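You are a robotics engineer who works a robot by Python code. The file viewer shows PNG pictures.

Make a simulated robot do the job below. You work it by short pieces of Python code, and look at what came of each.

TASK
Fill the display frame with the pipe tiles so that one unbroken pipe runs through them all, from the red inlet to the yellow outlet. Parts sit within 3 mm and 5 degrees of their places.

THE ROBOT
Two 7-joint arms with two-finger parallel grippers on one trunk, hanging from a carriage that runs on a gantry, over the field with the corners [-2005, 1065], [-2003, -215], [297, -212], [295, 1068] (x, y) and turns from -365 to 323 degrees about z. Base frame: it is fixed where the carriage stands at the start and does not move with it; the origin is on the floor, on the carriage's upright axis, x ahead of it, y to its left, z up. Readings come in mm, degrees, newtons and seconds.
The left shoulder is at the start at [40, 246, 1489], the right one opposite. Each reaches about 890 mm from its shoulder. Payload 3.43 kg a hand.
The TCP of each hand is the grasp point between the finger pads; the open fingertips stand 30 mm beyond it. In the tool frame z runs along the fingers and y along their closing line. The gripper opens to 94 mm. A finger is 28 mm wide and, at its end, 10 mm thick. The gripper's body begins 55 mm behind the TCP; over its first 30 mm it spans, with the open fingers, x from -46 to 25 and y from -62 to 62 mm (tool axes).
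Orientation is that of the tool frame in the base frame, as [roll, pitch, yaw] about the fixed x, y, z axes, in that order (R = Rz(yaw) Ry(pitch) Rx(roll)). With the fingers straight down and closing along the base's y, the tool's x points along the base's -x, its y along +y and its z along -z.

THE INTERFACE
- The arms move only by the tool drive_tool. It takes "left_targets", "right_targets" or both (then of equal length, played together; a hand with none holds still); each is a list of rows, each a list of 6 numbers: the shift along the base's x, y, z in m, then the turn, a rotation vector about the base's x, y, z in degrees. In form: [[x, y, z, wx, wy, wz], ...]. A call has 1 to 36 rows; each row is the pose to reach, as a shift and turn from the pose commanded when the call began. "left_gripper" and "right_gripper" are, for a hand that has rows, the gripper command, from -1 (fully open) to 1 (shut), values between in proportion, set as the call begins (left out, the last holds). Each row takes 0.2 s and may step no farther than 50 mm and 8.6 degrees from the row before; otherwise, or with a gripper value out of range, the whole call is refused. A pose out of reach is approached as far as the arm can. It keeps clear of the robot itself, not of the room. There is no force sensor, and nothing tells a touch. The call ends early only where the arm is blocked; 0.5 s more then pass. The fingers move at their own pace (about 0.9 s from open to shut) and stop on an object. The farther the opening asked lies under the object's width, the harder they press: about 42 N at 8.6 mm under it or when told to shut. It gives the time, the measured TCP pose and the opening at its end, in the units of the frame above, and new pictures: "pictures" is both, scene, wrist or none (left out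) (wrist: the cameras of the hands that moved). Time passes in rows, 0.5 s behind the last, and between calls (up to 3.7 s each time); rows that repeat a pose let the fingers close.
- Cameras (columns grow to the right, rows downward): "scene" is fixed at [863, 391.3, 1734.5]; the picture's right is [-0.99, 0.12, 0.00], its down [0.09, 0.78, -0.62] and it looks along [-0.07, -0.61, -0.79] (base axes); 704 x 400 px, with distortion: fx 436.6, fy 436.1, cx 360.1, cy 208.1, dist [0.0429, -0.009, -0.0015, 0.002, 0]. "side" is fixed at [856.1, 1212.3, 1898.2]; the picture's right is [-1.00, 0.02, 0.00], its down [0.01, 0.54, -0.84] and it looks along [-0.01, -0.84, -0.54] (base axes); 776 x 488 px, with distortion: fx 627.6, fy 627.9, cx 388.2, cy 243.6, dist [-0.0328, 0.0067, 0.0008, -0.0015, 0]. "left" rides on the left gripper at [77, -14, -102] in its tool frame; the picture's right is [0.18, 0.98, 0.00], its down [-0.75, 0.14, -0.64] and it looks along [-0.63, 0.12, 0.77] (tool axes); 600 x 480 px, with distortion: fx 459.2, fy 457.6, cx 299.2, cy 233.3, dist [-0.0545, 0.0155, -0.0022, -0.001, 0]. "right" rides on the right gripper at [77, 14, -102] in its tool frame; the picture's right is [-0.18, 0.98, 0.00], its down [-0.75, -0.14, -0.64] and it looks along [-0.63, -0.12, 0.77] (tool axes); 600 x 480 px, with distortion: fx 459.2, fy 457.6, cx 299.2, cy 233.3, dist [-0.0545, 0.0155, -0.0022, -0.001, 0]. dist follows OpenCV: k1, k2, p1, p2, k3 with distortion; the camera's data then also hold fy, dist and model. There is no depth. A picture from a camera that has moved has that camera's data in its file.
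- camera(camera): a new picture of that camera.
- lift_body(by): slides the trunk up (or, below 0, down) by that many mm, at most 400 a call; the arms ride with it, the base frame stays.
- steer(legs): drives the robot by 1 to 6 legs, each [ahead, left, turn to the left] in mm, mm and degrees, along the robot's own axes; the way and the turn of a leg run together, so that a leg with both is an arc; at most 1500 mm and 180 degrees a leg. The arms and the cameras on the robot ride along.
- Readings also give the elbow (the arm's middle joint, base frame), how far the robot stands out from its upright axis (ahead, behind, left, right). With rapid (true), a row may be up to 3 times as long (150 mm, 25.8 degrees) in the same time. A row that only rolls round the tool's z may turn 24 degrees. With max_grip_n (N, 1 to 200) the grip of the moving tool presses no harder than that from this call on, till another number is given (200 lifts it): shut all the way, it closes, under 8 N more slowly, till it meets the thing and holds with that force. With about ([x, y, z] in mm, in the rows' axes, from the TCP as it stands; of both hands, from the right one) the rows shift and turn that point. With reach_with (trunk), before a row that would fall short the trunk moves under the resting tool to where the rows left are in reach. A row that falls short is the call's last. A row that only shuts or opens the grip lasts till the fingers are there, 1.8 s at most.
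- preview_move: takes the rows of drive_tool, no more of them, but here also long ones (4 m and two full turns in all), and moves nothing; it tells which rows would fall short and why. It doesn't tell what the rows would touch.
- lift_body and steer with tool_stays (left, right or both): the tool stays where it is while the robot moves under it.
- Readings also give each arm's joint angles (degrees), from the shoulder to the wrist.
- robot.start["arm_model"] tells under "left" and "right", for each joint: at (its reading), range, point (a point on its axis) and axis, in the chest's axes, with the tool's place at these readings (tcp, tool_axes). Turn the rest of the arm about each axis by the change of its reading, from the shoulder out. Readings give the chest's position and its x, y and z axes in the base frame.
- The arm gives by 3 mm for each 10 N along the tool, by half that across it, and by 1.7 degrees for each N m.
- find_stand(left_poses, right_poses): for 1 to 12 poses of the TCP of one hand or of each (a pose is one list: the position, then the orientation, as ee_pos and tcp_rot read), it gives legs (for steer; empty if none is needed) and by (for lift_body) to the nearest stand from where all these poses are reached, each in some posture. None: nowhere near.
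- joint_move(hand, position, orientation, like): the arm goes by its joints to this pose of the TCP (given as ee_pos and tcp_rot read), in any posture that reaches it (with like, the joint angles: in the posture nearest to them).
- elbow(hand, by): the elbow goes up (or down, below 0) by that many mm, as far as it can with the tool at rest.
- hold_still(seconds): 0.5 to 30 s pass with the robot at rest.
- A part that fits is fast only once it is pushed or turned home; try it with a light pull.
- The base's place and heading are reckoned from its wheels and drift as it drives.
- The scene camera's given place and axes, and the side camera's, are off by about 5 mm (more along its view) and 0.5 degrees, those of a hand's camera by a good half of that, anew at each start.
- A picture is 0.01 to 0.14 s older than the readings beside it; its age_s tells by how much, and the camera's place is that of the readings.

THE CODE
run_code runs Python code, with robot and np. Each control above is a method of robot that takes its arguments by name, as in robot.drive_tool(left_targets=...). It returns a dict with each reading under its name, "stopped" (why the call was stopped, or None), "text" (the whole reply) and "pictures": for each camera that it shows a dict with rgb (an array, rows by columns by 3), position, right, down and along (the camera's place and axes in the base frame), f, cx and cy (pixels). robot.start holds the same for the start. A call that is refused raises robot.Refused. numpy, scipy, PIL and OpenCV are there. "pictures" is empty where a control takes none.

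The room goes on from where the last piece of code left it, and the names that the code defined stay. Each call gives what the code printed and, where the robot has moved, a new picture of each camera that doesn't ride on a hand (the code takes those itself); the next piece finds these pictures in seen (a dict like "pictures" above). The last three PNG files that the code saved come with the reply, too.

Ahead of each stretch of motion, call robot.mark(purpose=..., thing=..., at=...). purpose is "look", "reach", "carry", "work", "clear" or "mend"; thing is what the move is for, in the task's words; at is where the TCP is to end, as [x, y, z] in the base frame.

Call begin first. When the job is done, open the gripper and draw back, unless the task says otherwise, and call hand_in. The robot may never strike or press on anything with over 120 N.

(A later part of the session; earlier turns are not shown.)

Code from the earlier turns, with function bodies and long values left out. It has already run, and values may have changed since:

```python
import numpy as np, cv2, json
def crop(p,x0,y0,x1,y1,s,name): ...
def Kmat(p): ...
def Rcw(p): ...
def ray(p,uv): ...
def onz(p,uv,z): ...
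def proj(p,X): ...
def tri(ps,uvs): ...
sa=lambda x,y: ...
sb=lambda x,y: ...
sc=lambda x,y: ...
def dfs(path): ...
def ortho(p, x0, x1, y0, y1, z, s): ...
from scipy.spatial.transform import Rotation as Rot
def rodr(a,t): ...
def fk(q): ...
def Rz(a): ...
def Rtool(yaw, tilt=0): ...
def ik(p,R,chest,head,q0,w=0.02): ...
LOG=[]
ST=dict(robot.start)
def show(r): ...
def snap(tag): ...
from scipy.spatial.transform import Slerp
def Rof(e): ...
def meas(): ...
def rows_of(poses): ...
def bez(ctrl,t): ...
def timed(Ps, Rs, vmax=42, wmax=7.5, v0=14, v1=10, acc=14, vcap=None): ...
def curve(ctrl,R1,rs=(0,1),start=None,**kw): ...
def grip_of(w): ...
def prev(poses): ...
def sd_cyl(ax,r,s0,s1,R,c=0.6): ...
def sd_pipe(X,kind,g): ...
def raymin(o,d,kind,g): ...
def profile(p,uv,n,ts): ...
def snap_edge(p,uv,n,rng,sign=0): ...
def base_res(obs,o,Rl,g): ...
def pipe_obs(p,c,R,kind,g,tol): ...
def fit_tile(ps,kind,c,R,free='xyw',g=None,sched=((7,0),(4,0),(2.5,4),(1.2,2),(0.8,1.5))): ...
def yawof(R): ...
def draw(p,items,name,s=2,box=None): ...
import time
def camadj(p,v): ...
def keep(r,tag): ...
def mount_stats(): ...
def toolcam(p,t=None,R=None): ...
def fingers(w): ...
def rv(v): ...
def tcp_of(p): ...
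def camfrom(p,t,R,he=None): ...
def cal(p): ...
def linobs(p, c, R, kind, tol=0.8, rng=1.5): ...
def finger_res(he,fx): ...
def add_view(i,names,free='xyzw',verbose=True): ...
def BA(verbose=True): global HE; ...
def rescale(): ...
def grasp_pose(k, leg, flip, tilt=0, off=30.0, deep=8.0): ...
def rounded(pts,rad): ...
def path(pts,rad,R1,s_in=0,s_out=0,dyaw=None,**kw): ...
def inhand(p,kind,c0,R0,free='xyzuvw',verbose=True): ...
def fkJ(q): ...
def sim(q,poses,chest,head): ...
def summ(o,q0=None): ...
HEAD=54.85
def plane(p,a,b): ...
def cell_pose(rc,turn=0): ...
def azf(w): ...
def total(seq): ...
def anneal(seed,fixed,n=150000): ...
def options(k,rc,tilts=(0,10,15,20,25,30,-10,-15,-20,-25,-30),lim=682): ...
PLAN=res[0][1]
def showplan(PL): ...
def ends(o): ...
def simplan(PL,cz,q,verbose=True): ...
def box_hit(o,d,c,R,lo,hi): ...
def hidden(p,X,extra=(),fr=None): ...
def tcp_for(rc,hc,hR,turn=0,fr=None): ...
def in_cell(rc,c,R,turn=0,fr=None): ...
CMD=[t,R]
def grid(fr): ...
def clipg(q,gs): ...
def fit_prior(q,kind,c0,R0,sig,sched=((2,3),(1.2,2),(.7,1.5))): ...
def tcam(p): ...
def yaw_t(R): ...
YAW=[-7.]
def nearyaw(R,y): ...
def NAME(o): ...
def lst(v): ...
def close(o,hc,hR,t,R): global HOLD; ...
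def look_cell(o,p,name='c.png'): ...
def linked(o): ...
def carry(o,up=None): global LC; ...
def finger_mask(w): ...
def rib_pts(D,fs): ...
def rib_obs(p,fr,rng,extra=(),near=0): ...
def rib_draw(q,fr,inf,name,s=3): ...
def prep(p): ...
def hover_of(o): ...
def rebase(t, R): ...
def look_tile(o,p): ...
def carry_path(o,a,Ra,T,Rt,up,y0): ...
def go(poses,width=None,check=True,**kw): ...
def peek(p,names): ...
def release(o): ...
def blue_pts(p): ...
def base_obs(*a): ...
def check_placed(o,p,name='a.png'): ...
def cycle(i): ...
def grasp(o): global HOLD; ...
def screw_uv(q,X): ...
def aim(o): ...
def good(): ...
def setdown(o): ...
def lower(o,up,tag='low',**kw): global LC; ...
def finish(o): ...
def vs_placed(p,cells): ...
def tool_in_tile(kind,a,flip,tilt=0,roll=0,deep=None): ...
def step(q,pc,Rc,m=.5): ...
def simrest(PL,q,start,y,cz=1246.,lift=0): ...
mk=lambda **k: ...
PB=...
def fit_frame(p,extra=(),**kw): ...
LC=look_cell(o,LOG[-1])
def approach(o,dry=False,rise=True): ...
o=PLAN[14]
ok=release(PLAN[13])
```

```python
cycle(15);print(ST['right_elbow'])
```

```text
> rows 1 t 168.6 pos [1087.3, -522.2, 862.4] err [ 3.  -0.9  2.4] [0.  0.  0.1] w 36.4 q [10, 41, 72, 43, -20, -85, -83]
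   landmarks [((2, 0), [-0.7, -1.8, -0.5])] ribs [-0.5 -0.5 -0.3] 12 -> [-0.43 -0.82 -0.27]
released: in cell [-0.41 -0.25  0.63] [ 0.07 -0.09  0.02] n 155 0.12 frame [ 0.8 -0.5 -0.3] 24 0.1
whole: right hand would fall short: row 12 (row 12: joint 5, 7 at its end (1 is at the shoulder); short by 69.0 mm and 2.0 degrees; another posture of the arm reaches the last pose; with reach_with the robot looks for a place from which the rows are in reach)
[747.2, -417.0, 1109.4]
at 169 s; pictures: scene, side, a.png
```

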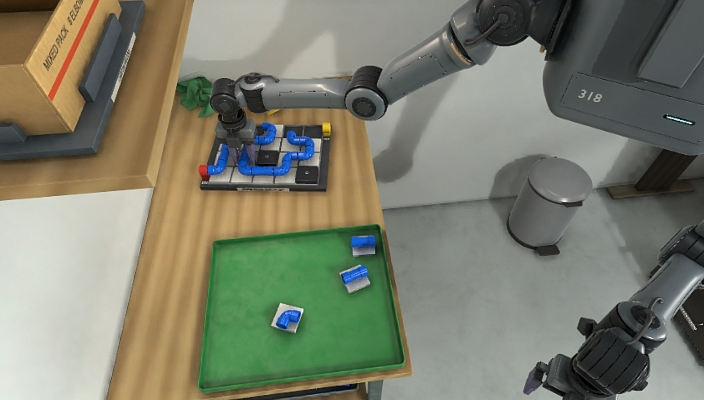

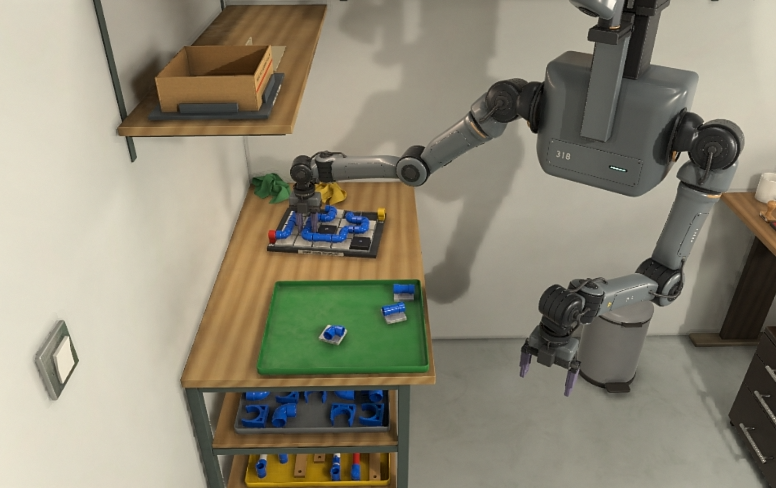

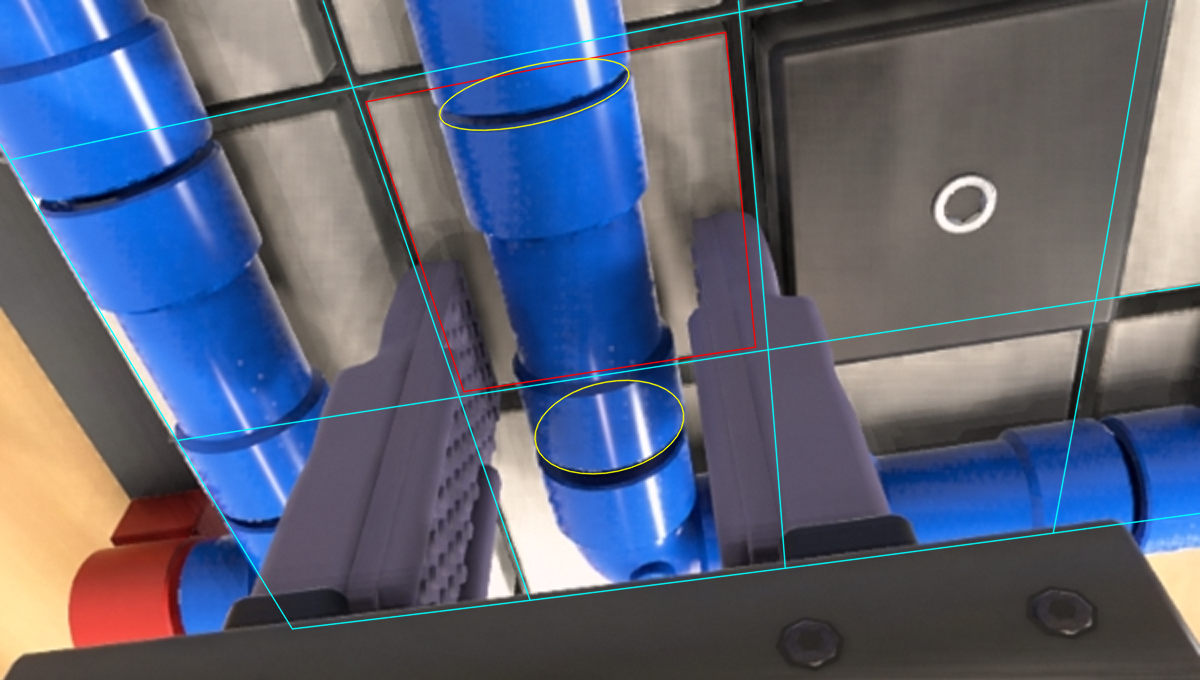

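```python
def keyrows(PL,n=3):
    out=[];p,R=CMD;y=nearyaw(R,YAW[0])
    def seg(p0,R0_,y0,p1,R1,y1):
        sl=Slerp([0,1],Rot.from_matrix([Rz(-y0)@R0_,Rz(-y1)@R1]))
        for u in np.linspace(0,1,n+1)[1:]:out.append((p0+(p1-p0)*u,Rz(y0+(y1-y0)*u)@sl(u).as_matrix()))
    for o in PL:
        (a,Ra),(b,Rb)=ends(o);y0=nearyaw(Ra,o['y0']);y1=nearyaw(Rb,o['y1'])
        l0=p-R[:,2]*55;out.append((l0,R));seg(l0,R,y,a-Ra[:,2]*68,Ra,y0);out.append((a,Ra))
        l0=a+[0,0,68];out.append((l0,Ra));seg(l0,Ra,y0,b+[0,0,66],Rb,y1);out.append((b,Rb));p,R,y=b,Rb,y1
    return out
V={'E7':[mk(tile='E7',cell=(0,3),a=90,flip=0,y0=-22,y1=-8),mk(tile='E7',cell=(0,3),a=90,flip=1,y0=158,y1=172),mk(tile='E7',cell=(0,3),a=90,flip=0,tilt=15,y0=-22,y1=-8),mk(tile='E7',cell=(0,3),a=90,flip=1,tilt=-15,y0=158,y1=172)]}
for t,y in(('S2',-3),('S5',18)):
    for rc in((0,4),(0,1)):
        tl=(0,) if rc==(0,4) else (15,20)
        V[t,rc]=[mk(tile=t,cell=rc,turn=180,a=180,flip=0,tilt=x,y0=y,y1=-8) for x in tl]+[mk(tile=t,cell=rc,turn=180,a=180,flip=1,tilt=-x,y0=y+180,y1=172) for x in tl]
for k,vs in V.items():
    for o in vs:print(o['tile'],o['cell'],'flip',o['flip'],'tilt',o['tilt'],'|',prev(keyrows([o]))[:150])
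```

```text
E7 (0, 3) flip 0 tilt 0 | right hand would fall short: row 3, 4, 5, 6, 7, 8, 9, 10 (row 3: the arm would meet the robot's body; short by 69.0 mm and 14.0 degrees; another postu
E7 (0, 3) flip 1 tilt 0 | every row is in reach
E7 (0, 3) flip 0 tilt 15 | every row is in reach
E7 (0, 3) flip 1 tilt -15 | every row is in reach
S2 (0, 4) flip 0 tilt 0 | right hand would fall short: row 3, 4, 5, 6, 7, 8, 9 (row 3: the arm would meet the robot's body; short by 37.0 mm and 7.0 degrees; another posture of
S2 (0, 4) flip 1 tilt 0 | right hand would fall short: row 7, 8, 9, 10 (row 7: the arm would meet the robot's body; short by 40.0 mm and 0.0 degrees; another posture of the arm
S2 (0, 1) flip 0 tilt 15 | every row is in reach
S2 (0, 1) flip 0 tilt 20 | every row is in reach
S2 (0, 1) flip 1 tilt -15 | every row is in reach
S2 (0, 1) flip 1 tilt -20 | every row is in reach
S5 (0, 4) flip 0 tilt 0 | right hand would fall short: row 3, 4, 5, 6, 7, 8, 9 (row 3: the arm would meet the robot's body; short by 21.0 mm and 3.0 degrees; another posture of
S5 (0, 4) flip 1 tilt 0 | every row is in reach
S5 (0, 1) flip 0 tilt 15 | every row is in reach
S5 (0, 1) flip 0 tilt 20 | every row is in reach
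S5 (0, 1) flip 1 tilt -15 | every row is in reach
S5 (0, 1) flip 1 tilt -20 | every row is in reach
at 169 s; pictures: scene, side
```

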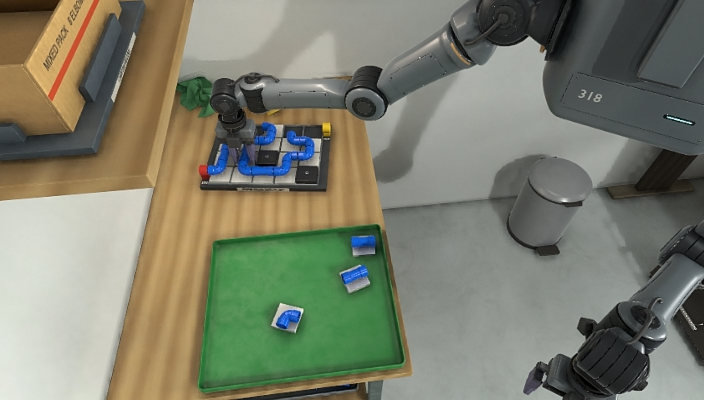

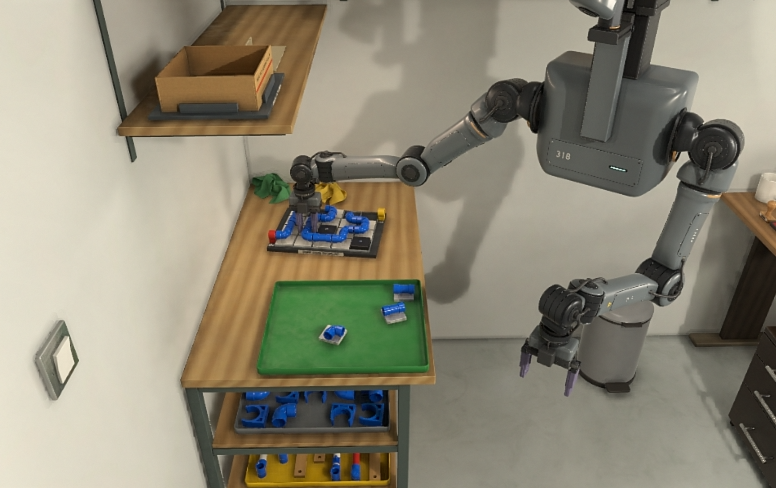

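```python
okl=[];t0=time.time()
for e in V['E7'][1:]:
    for ta,tb in(('S5','S2'),('S2','S5')):
        for a_ in V[ta,(0,4)]+[dict(V[ta,(0,4)][0],tilt=15),dict(V[ta,(0,4)][1],tilt=-15)]:
            for b_ in (V[tb,(0,1)][1],V[tb,(0,1)][3]):
                if len({e['flip'],a_['flip'],b_['flip']})>1:continue
                for seq in([e,a_,b_],[e,b_,a_],[b_,e,a_]):
                    t=prev(keyrows(seq,2));d=[(o['tile'],o['cell'],o['flip'],o['tilt']) for o in seq]
                    print(d,'OK' if 'every row' in t else t[28:120])
                    if 'every row' in t:okl.append(seq)
print(time.time()-t0)
```

```text
[('E7', (0, 3), 1, 0), ('S5', (0, 4), 1, 0), ('S2', (0, 1), 1, -20)]  row 10, 11, 14, 15, 16, 17, 18, 19, 20, 21, 22, 23, 24 (row 10: joint 6, 7 at its end (1 is
[('E7', (0, 3), 1, 0), ('S2', (0, 1), 1, -20), ('S5', (0, 4), 1, 0)]  row 11, 12, 13, 14, 19, 20, 21, 22, 23 (row 11: the arm would meet the robot's body; short 
Traceback (most recent call last):
  File "code63", line 9, in <module>
    t=prev(keyrows(seq,2));d=[(o['tile'],o['cell'],o['flip'],o['tilt']) for o in seq]
  File "code6", line 31, in prev
    t=robot.preview_move(right_targets=rows_of(poses))['text'];return t
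      ~~~~~~~~~~~~~~~~~~^^^^^^^^^^^^^^^^^^^^^^^^^^^^^^
Refused: row 24 goes too far
at 169 s; pictures: scene, side
```

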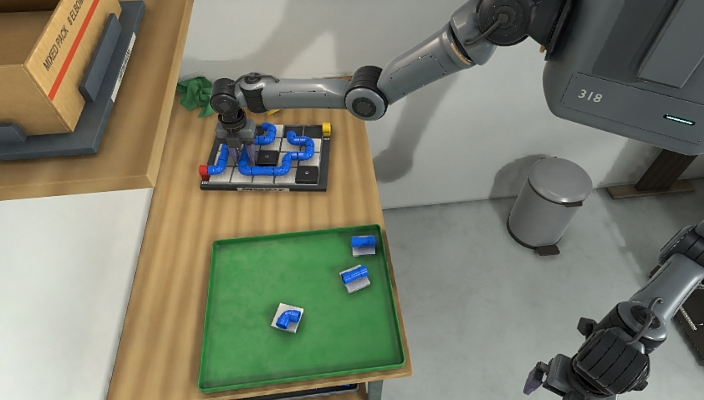

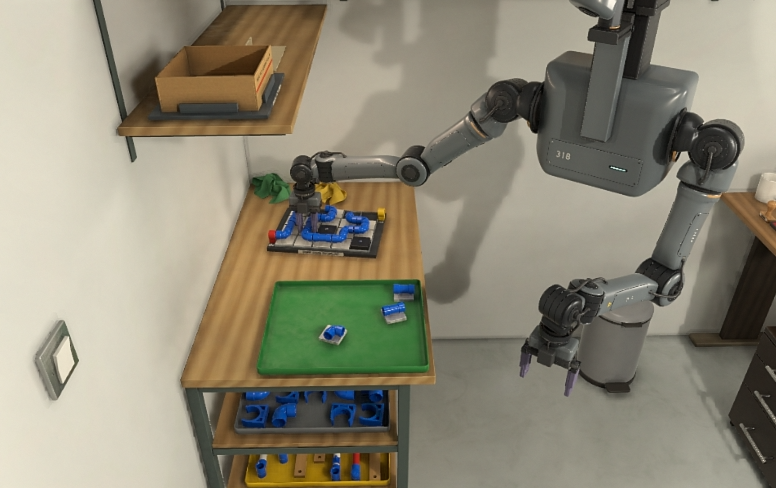

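```python
def prevcut(ps):
    n=len(ps)
    while n>0:
        try:return prev(ps[:n]),len(ps)-n
        except robot.Refused:n-=1
okl=[];t0=time.time()
for e in V['E7'][2:]:
    for ta,tb in(('S5','S2'),('S2','S5')):
        for a_ in [dict(V[ta,(0,4)][0],tilt=15),dict(V[ta,(0,4)][1],tilt=-15)]:
            for b_ in (V[tb,(0,1)][1],V[tb,(0,1)][3]):
                if len({e['flip'],a_['flip'],b_['flip']})>1:continue
                for seq in([e,a_,b_],[e,b_,a_],[b_,e,a_]):
                    t,cut=prevcut(keyrows(seq,2));d=[(o['tile'],o['cell'],o['flip'],o['tilt']) for o in seq]
                    print(d,cut,'OK' if 'every row' in t else t[28:130])
                    if 'every row' in t:okl.append(seq)
print(time.time()-t0)
```

```text
[('E7', (0, 3), 0, 15), ('S5', (0, 4), 0, 15), ('S2', (0, 1), 0, 20)] 0  row 18 (row 18: the arm would meet the robot's body; short by 52.0 mm and 1.0 degrees; another postur
[('E7', (0, 3), 0, 15), ('S2', (0, 1), 0, 20), ('S5', (0, 4), 0, 15)] 0  row 10 (row 10: the arm would meet the robot's body; short by 20.0 mm and 0.0 degrees; another postur
[('S2', (0, 1), 0, 20), ('E7', (0, 3), 0, 15), ('S5', (0, 4), 0, 15)] 1 OK
[('E7', (0, 3), 0, 15), ('S2', (0, 4), 0, 15), ('S5', (0, 1), 0, 20)] 0  row 18 (row 18: the arm would meet the robot's body; short by 56.0 mm and 3.0 degrees; another postur
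[('E7', (0, 3), 0, 15), ('S5', (0, 1), 0, 20), ('S2', (0, 4), 0, 15)] 0  row 10 (row 10: the arm would meet the robot's body; short by 20.0 mm and 1.0 degrees; another postur
[('S5', (0, 1), 0, 20), ('E7', (0, 3), 0, 15), ('S2', (0, 4), 0, 15)] 0 OK
[('E7', (0, 3), 1, -15), ('S5', (0, 4), 1, -15), ('S2', (0, 1), 1, -20)] 0  row 11, 12, 13, 14, 15, 18, 19, 20, 21, 22 (row 11: the arm would meet the robot's body; short by 209
[('E7', (0, 3), 1, -15), ('S2', (0, 1), 1, -20), ('S5', (0, 4), 1, -15)] 0  row 11, 12, 13, 14, 19, 20, 21, 22, 23 (row 11: the arm would meet the robot's body; short by 191.0 m
[('S2', (0, 1), 1, -20), ('E7', (0, 3), 1, -15), ('S5', (0, 4), 1, -15)] 1 OK
[('E7', (0, 3), 1, -15), ('S2', (0, 4), 1, -15), ('S5', (0, 1), 1, -20)] 0  row 11, 12, 13, 14, 15, 18, 19, 20, 21, 22 (row 11: the arm would meet the robot's body; short by 177
[('E7', (0, 3), 1, -15), ('S5', (0, 1), 1, -20), ('S2', (0, 4), 1, -15)] 0  row 11, 12, 13, 14, 19, 20, 21, 22, 23 (row 11: the arm would meet the robot's body; short by 221.0 m
[('S5', (0, 1), 1, -20), ('E7', (0, 3), 1, -15), ('S2', (0, 4), 1, -15)] 0 OK
30.635693550109863
at 169 s; pictures: scene, side
```

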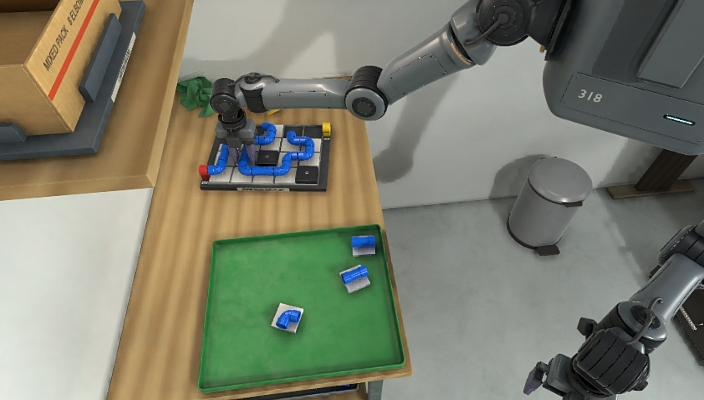

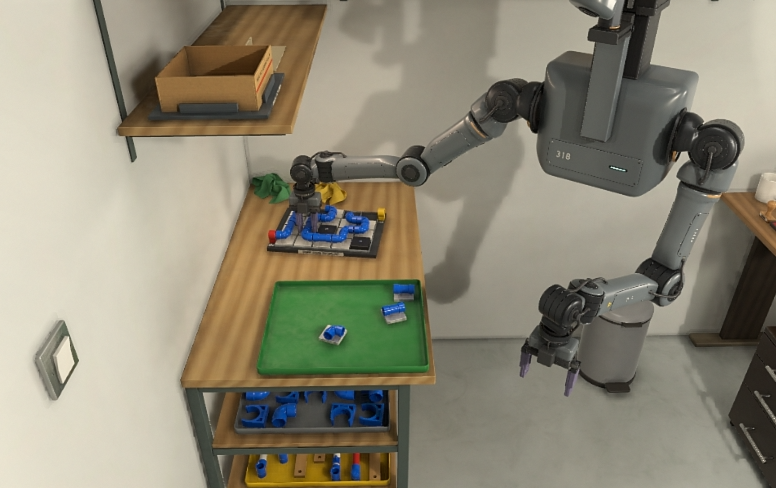

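```python
_tit=tool_in_tile
def tool_in_tile(kind,a,flip,tilt=0,roll=0,deep=None):
    if kind=='S' and tilt:deep=5.8
    return _tit(kind,a,flip,tilt,roll,deep)
PLAN[15:]=okl[-1];showplan([dict(o,nb=None) for o in PLAN[15:]]);print(prevcut(keyrows(PLAN[15:],2)))
o=PLAN[15]
if approach(o):
    peek(LOG[-1],['S2','E7'])
    if grasp(o) and carry(o,44):print('aim',aim(o),ST['right_elbow'])
```

```text
S5 (0, 1) turn 180 a 180 flip 1 tilt -20 roll 0 yaw 198 172 None
E7 (0, 3) turn 0 a 90 flip 1 tilt -15 roll 0 yaw 158 172 None
S2 (0, 4) turn 180 a 180 flip 1 tilt -15 roll 0 yaw 177 172 None
('every row is in reach', 0)
whole: every row is in reach
 > rows 19 t 172.9 pos [783.1, -129.5, 894.4] err [-0.3  0.9  0.6] [-0.   0.1  0.1] w 36.4 q [-15, -2, 26, 123, -63, -89, -105]
elbow [484.9, -368.6, 1006.3]
S5 seen [ 818.2 -117.7  812.1] 17.8 moved [-0.4  1.2 -0.3] 201 0.13
act-cmd [-0.4  0.1  0.7]
  also S2 [ 786.5 -206.7  812.5] -3.4 moved [-2.   1.3 -0.4] 147 0.12
right hand would fall short: row 9, 10, 11, 12, 13, 14, 15, 16, 17, 18, 19, 20, 21 (row 9: the arm would meet the robot's body; short by 30.0 mm and 1.0 degrees; another posture of the arm reaches the last pose; with reach_with the robot looks for a place from which the rows are in reach)
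at 173 s; pictures: scene, side, b.png
```

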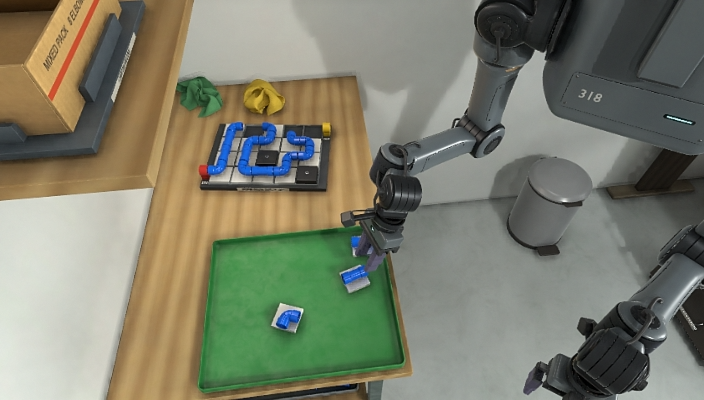

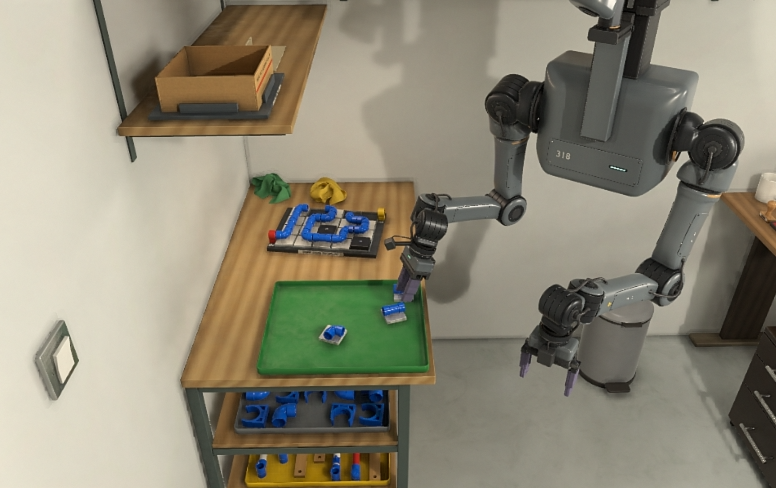

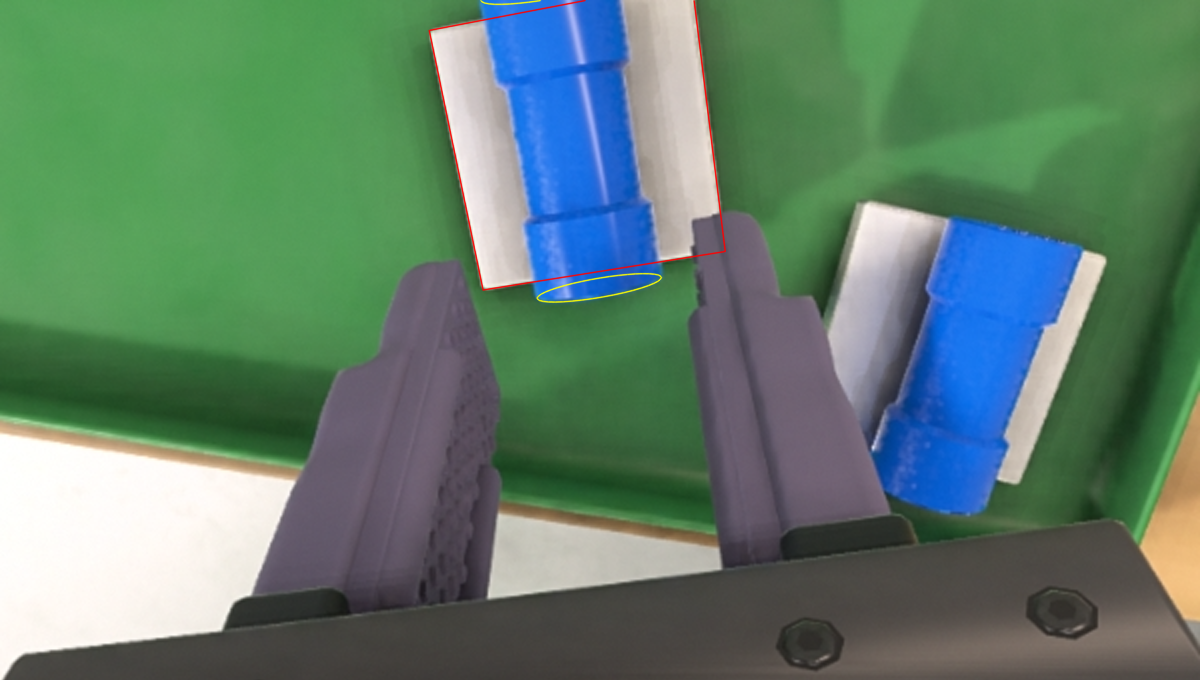

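```python
VIA=[None]
def carry_path(o,a,Ra,T,Rt,up,y0):
    save=list(CMD);CMD[:]=a,Ra
    top=T+[0,0,max(60,up+24)];l0=a+[0,0,T[2]+60-a[2]];v=top[2]-T[2]-up
    pts=[l0,top,T+[0,0,up]];rad=[(33,70),(70,min(30,v-9))]
    if VIA[0] is not None:pts.insert(1,np.r_[VIA[0],(l0[2]+top[2])/2]);rad.insert(1,(150,150))
    ps=path(pts,rad,Rt,s_in=44,s_out=max(0,v-10)+4,dyaw=nearyaw(Rt,o['y1'])-y0)
    CMD[:]=save;return ps
o=PLAN[15];(a,Ra),(b,Rb)=ends(o);z=Ra[:,2];ps=curve([a-z*42,a-z*24,a],Ra,rs=(0,.5),vmax=28,v1=7,acc=10)
for via in(None,(930,-300),(980,-300),(1000,-250),(1020,-350),(950,-200)):
    VIA[0]=via;cp=carry_path(o,a,Ra,b,Rb,0,YAW[0]);print(via,len(cp),prev((ps+cp)[:36])[:170])
    s=sim(ST['right_joint angles'],ps+cp,np.array(ST['chest position']),HEAD);print('    ',summ(s))
```

```text
None 18 right hand would fall short: row 9, 10, 11, 12, 13, 14, 15, 16, 17, 18, 19, 20, 21 (row 9: the arm would meet the robot's body; short by 31.0 mm and 1.0 degrees; another 
     end [-6, 35, 92, 54, -37, -66, -171] err 0.5 maxstep 13 J2max 35 J4min 54 J7 -171..-94 elbow z 1005
(930, -300) 18 every row is in reach
     end [-6, 35, 92, 54, -37, -66, -171] err 0.5 maxstep 13 J2max 35 J4min 54 J7 -171..-94 elbow z 1005
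(980, -300) 19 every row is in reach
     end [-6, 35, 92, 53, -38, -66, -170] err 0.5 maxstep 13 J2max 35 J4min 53 J7 -170..-94 elbow z 1004
(1000, -250) 19 every row is in reach
     end [-8, 36, 91, 53, -41, -65, -167] err 0.5 maxstep 13 J2max 36 J4min 53 J7 -167..-94 elbow z 1003
(1020, -350) 19 every row is in reach
     end [-7, 35, 92, 53, -39, -66, -169] err 0.5 maxstep 13 J2max 35 J4min 53 J7 -169..-94 elbow z 1004
(950, -200) 19 every row is in reach
     end [-7, 35, 92, 53, -39, -65, -168] err 0.5 maxstep 13 J2max 35 J4min 53 J7 -168..-94 elbow z 1003
at 173 s; pictures: scene, side
```

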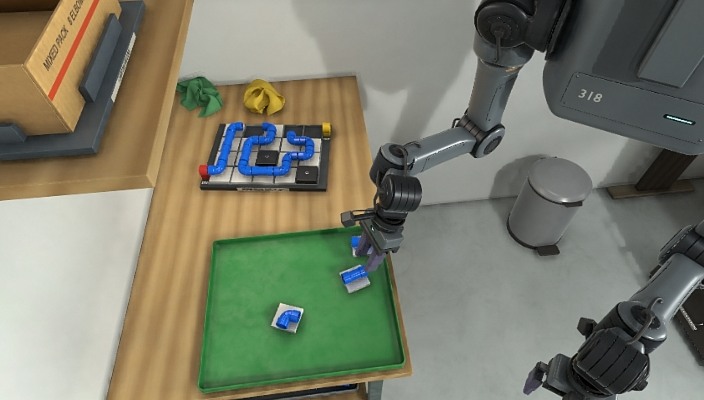

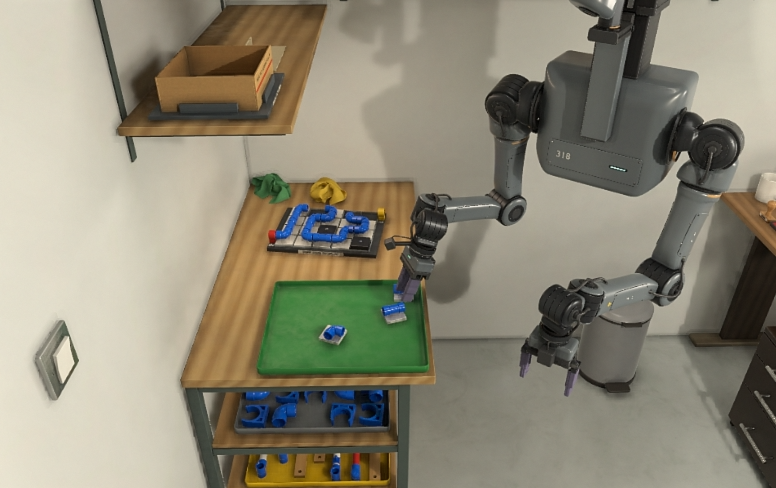

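```python
VIA[0]=(975,-290)
if grasp(o) and carry(o,44):print('aim',aim(o),ST['right_elbow'])
```

```text
> rows 3 t 173.9 pos [800.2, -124.9, 850.9] err [ 2.3 -0.7  0.6] [-0.1  0.1  0.1] w 36.4 q [-17, 18, 12, 114, -54, -78, -92]
tool off in tile (along sleeve, across, up) [-0.25  1.16 -0.29] moved [ 0.6 -0.7 -0.3 -0.   0.1  0.2] 209 0.14 act-cmd [ 1.3 -1.7 -0.1]
 > rows 1 t 174.6 pos [800.0, -124.8, 850.9] err [ 2.1 -0.6  0.6] [-0.1  0.1  0.1] w 25.6 q [-18, 18, 12, 114, -54, -78, -92]
held [ 7.12 -0.07 43.27] vs expected [ 0.27 -0.05  0.43 -0.01 -0.09 -0.07] 175 0.11
 > rows 18 t 178.7 pos [1045.6, -649.6, 907.9] err [ 0.1 -0.9  1.9] [ 0.1 -0.1 -0.2] w 25.6 q [-11, 38, 92, 57, -56, -67, -151]
   landmarks [((2, 1), [0.3, 0.2, -0.7])] ribs [-0.3  0.2 -0. ] 13 -> [ 0.04  0.15 -0.33]
in cell [-1.39  0.12 46.11] [-0.13 -0.14 -0.23] | frame [-0.1  0.1 -0.3] 82.07 25 0.04 | slip [ 0.1  0.   0.1 -0.1 -0.  -0. ] 142 0.14 | act-cmd [-0.5 -1.3  1.7]
aim (array([ 0.        , -0.33711785]), np.True_) [682.2, -492.0, 1096.6]
at 179 s; pictures: scene, side, b.png, c.png
```

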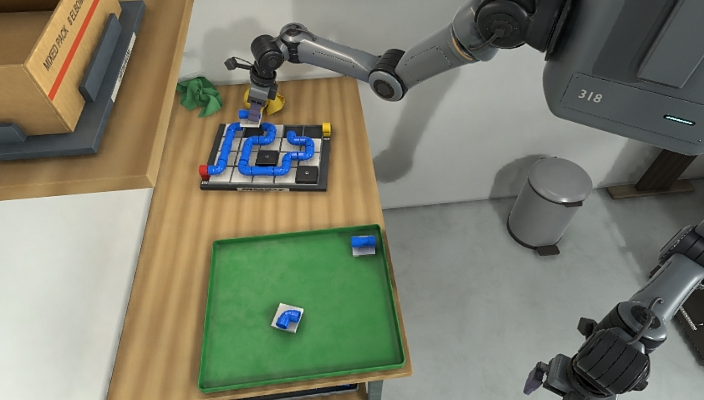

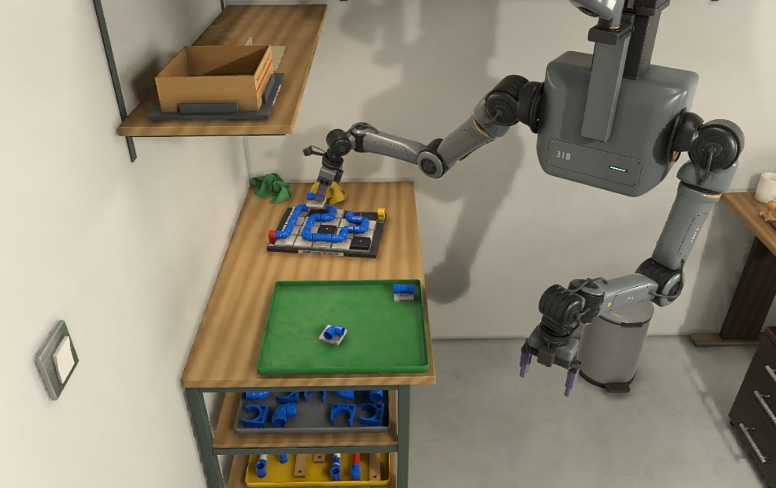

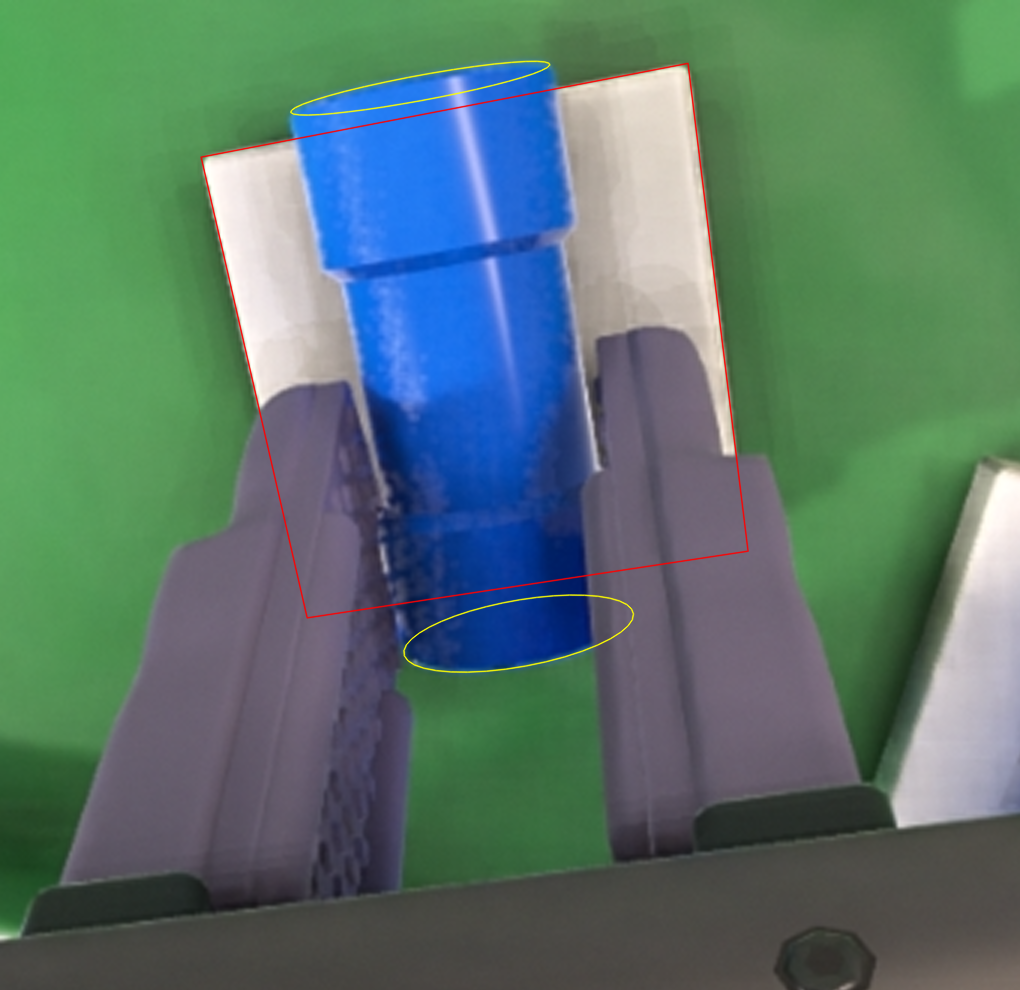

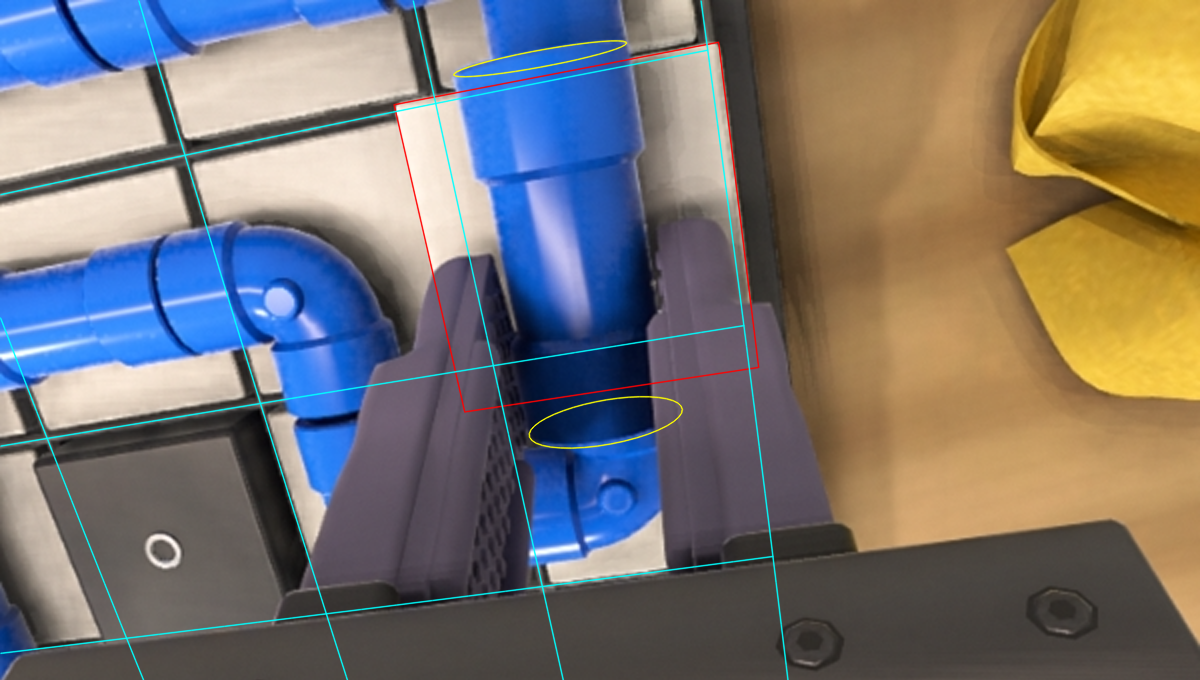

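```python
if lower(o,18,'mid') and LC['d'][2]<23.5 and good(): lower(o,-1.,'seat')
```

```text
> rows 4 t 179.8 pos [1048.0, -645.9, 879.2] err [ 2.6  3.1 -0.5] [ 0.  -0.1 -0.2] w 25.6 q [-15, 39, 87, 53, -53, -59, -148]
   landmarks [((1, 1), [-0.1, -1.8, -0.0]), ((2, 1), [0.6, -1.4, -0.6])] ribs [-0.  -1.1 -0.3] 22 -> [ 0.09 -1.15 -0.23]
in cell [ 2.34 -0.34 16.79] [-0.13  0.   -0.24] | frame [ 1.1 -0.1 -0.2] 82.07 46 0.12 | slip [ 0.1  0.   0.2 -0.  -0.  -0. ] 143 0.13 | act-cmd [ 1.8  2.7 -1.1]
 > rows 2 t 180.6 pos [1047.3, -648.5, 862.7] err [ 0.3 -0.2  1.9] [-0.1 -0.3 -0.3] w 25.6 q [-16, 39, 85, 50, -50, -56, -150]
   landmarks [] ribs [-0.9  0.   0.1] 9 -> [-0.18  0.    0.01]
in cell [-0.57 -1.83  0.7 ] [-0.25  0.04 -0.34] | frame [-0.  -0.2  0. ] 82.07 9 0.12 | slip [ 0.1  0.   0.  -0.1 -0.  -0. ] 127 0.15 | act-cmd [ 0.1 -1.2  1.9]
at 181 s; pictures: scene, side, c.png
```

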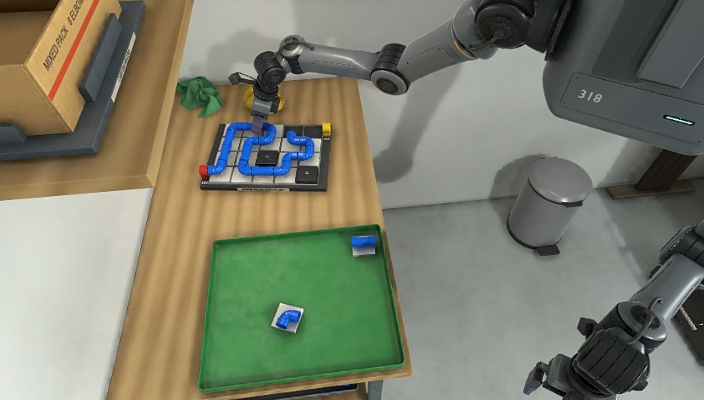

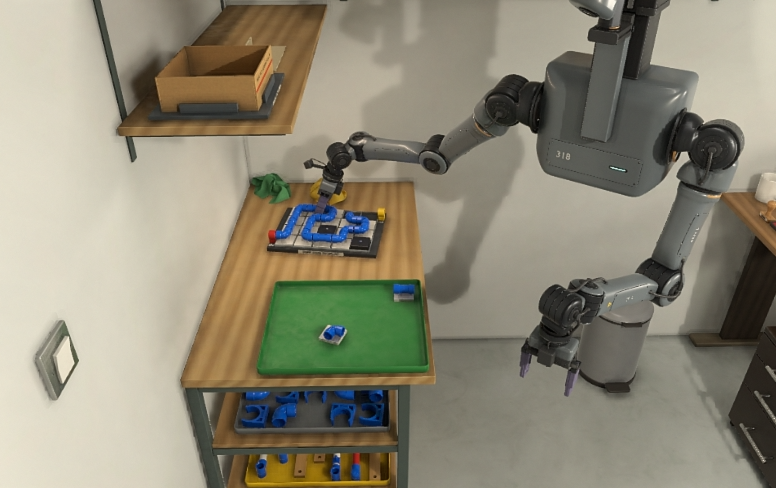

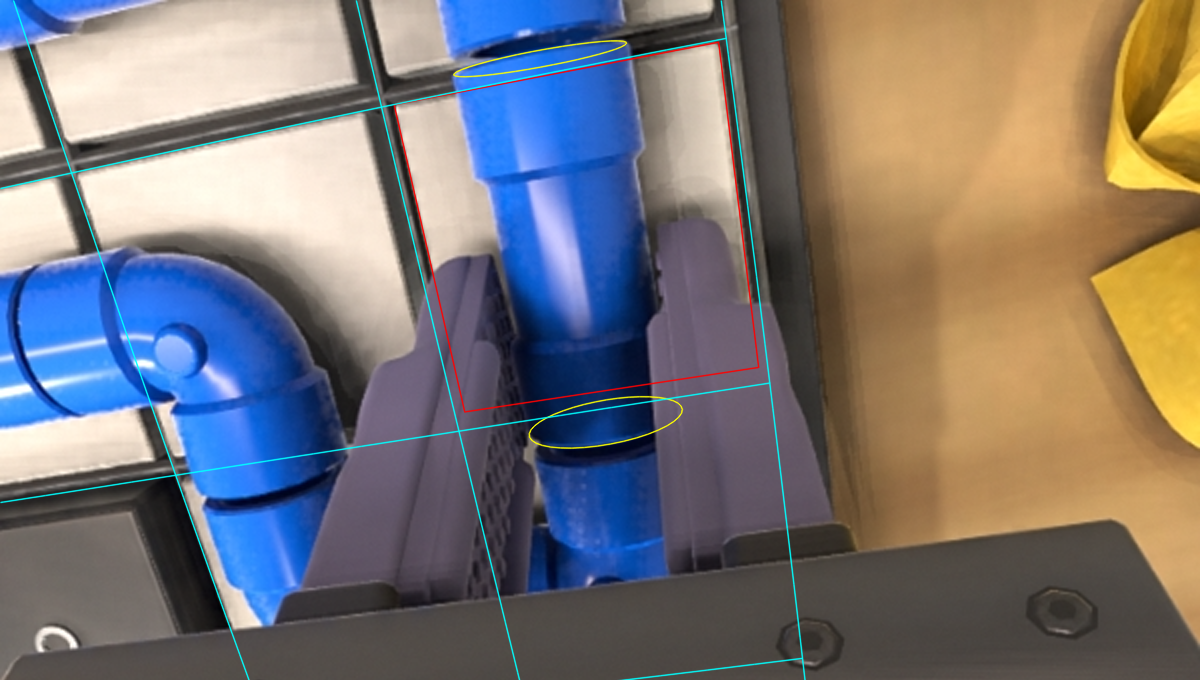

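```python
VIA[0]=None
print(prevcut(keyrows(PLAN[16:],3)))
cycle(16);print(ST['right_elbow'])
```

```text
('every row is in reach', 0)
 > rows 1 t 181.3 pos [1046.3, -649.6, 861.7] err [-0.7 -1.3  0.9] [-0.1 -0.2 -0.3] w 36.5 q [-16, 39, 85, 50, -50, -56, -150]
   landmarks [((1, 1), [-0.0, -1.4, -0.0])] ribs [-0.9  0.   0.1] 7 -> [-0.1  -0.81 -0.02]
released: in cell [-0.55 -0.48  0.93] [-0.19  0.26 -0.37] n 175 0.16 frame [ 0.8 -0.2 -0. ] 19 0.11
whole: every row is in reach
 > rows 19 t 185.6 pos [933.0, -20.1, 892.7] err [-0.6  1.1  1. ] [-0.1 -0.3  0. ] w 36.5 q [18, 13, 13, 82, -44, -98, -75]
elbow [662.8, -258.2, 1039.1]
E7 seen [978.1 -39.7 812.7] 68.1 moved [-0.6 -0.2  0.3] 167 0.13
act-cmd [-1.1  0.1  0.5]
 > rows 3 t 186.6 pos [944.4, -25.3, 847.3] err [ 0.4  0.6 -0.3] [-0.  -0.1  0. ] w 36.5 q [18, 18, 7, 74, -42, -88, -73]
tool off in tile (along sleeve, across, up) [-0.22  0.35 -0.16] moved [-0.9  0.1 -0.3 -0.  -0.  -0.3] 219 0.11 act-cmd [-0.7 -0.1 -0.6]
 > rows 1 t 187.4 pos [944.4, -25.3, 847.2] err [ 0.4  0.6 -0.4] [-0.  -0.1  0. ] w 25.8 q [18, 18, 6, 74, -42, -88, -73]
held [ 2.614e+01 -2.000e-02  4.300e+01] vs expected [-0.01 -0.02  0.01 -0.08 -0.03  0.  ] 190 0.13
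 > rows 18 t 191.5 pos [913.6, -631.0, 903.5] err [ 1.8 -0.9  0. ] [ 0.   0.2 -0.5] w 25.8 q [8, 22, 117, 85, -69, -96, -166]
   landmarks [((2, 4), [0.7, -1.0, -0.2])] ribs [-0.   0.5  0.2] 1 -> [ 0.39 -0.46 -0.07]
in cell [-2.14 -0.79 44.97] [ 0.22 -0.03 -0.42] | frame [ 0.5  0.3 -0.1] 82.07 13 0.25 | slip [ 0.  -0.  -0.  -0.2 -0.1 -0.1] 132 0.11 | act-cmd [ 1.2 -1.7  0. ]
aim (array([-0.5,  0. ]), np.False_)
 > rows 5 t 192.9 pos [913.4, -629.0, 860.2] err [0.8 1.5 2.7] [ 0.   0.1 -0.4] w 25.8 q [-4, 19, 107, 78, -67, -81, -156]
   landmarks [((1, 3), [0.8, -0.1, -0.2])] ribs [-0.  0.  0.] 10 -> [ 0.51 -0.08 -0.14]
in cell [-0.33 -0.44  0.71] [ 0.13 -0.01 -0.36] | frame [ 0.1  0.5 -0.1] 82.07 22 0.11 | slip [ 0.   0.  -0.2 -0.1 -0.   0. ] 113 0.11 | act-cmd [-0.1  0.7  1.6]
[612.1, -422.1, 1029.2]
at 193 s; pictures: scene, side, a.png, b.png, c.png
```

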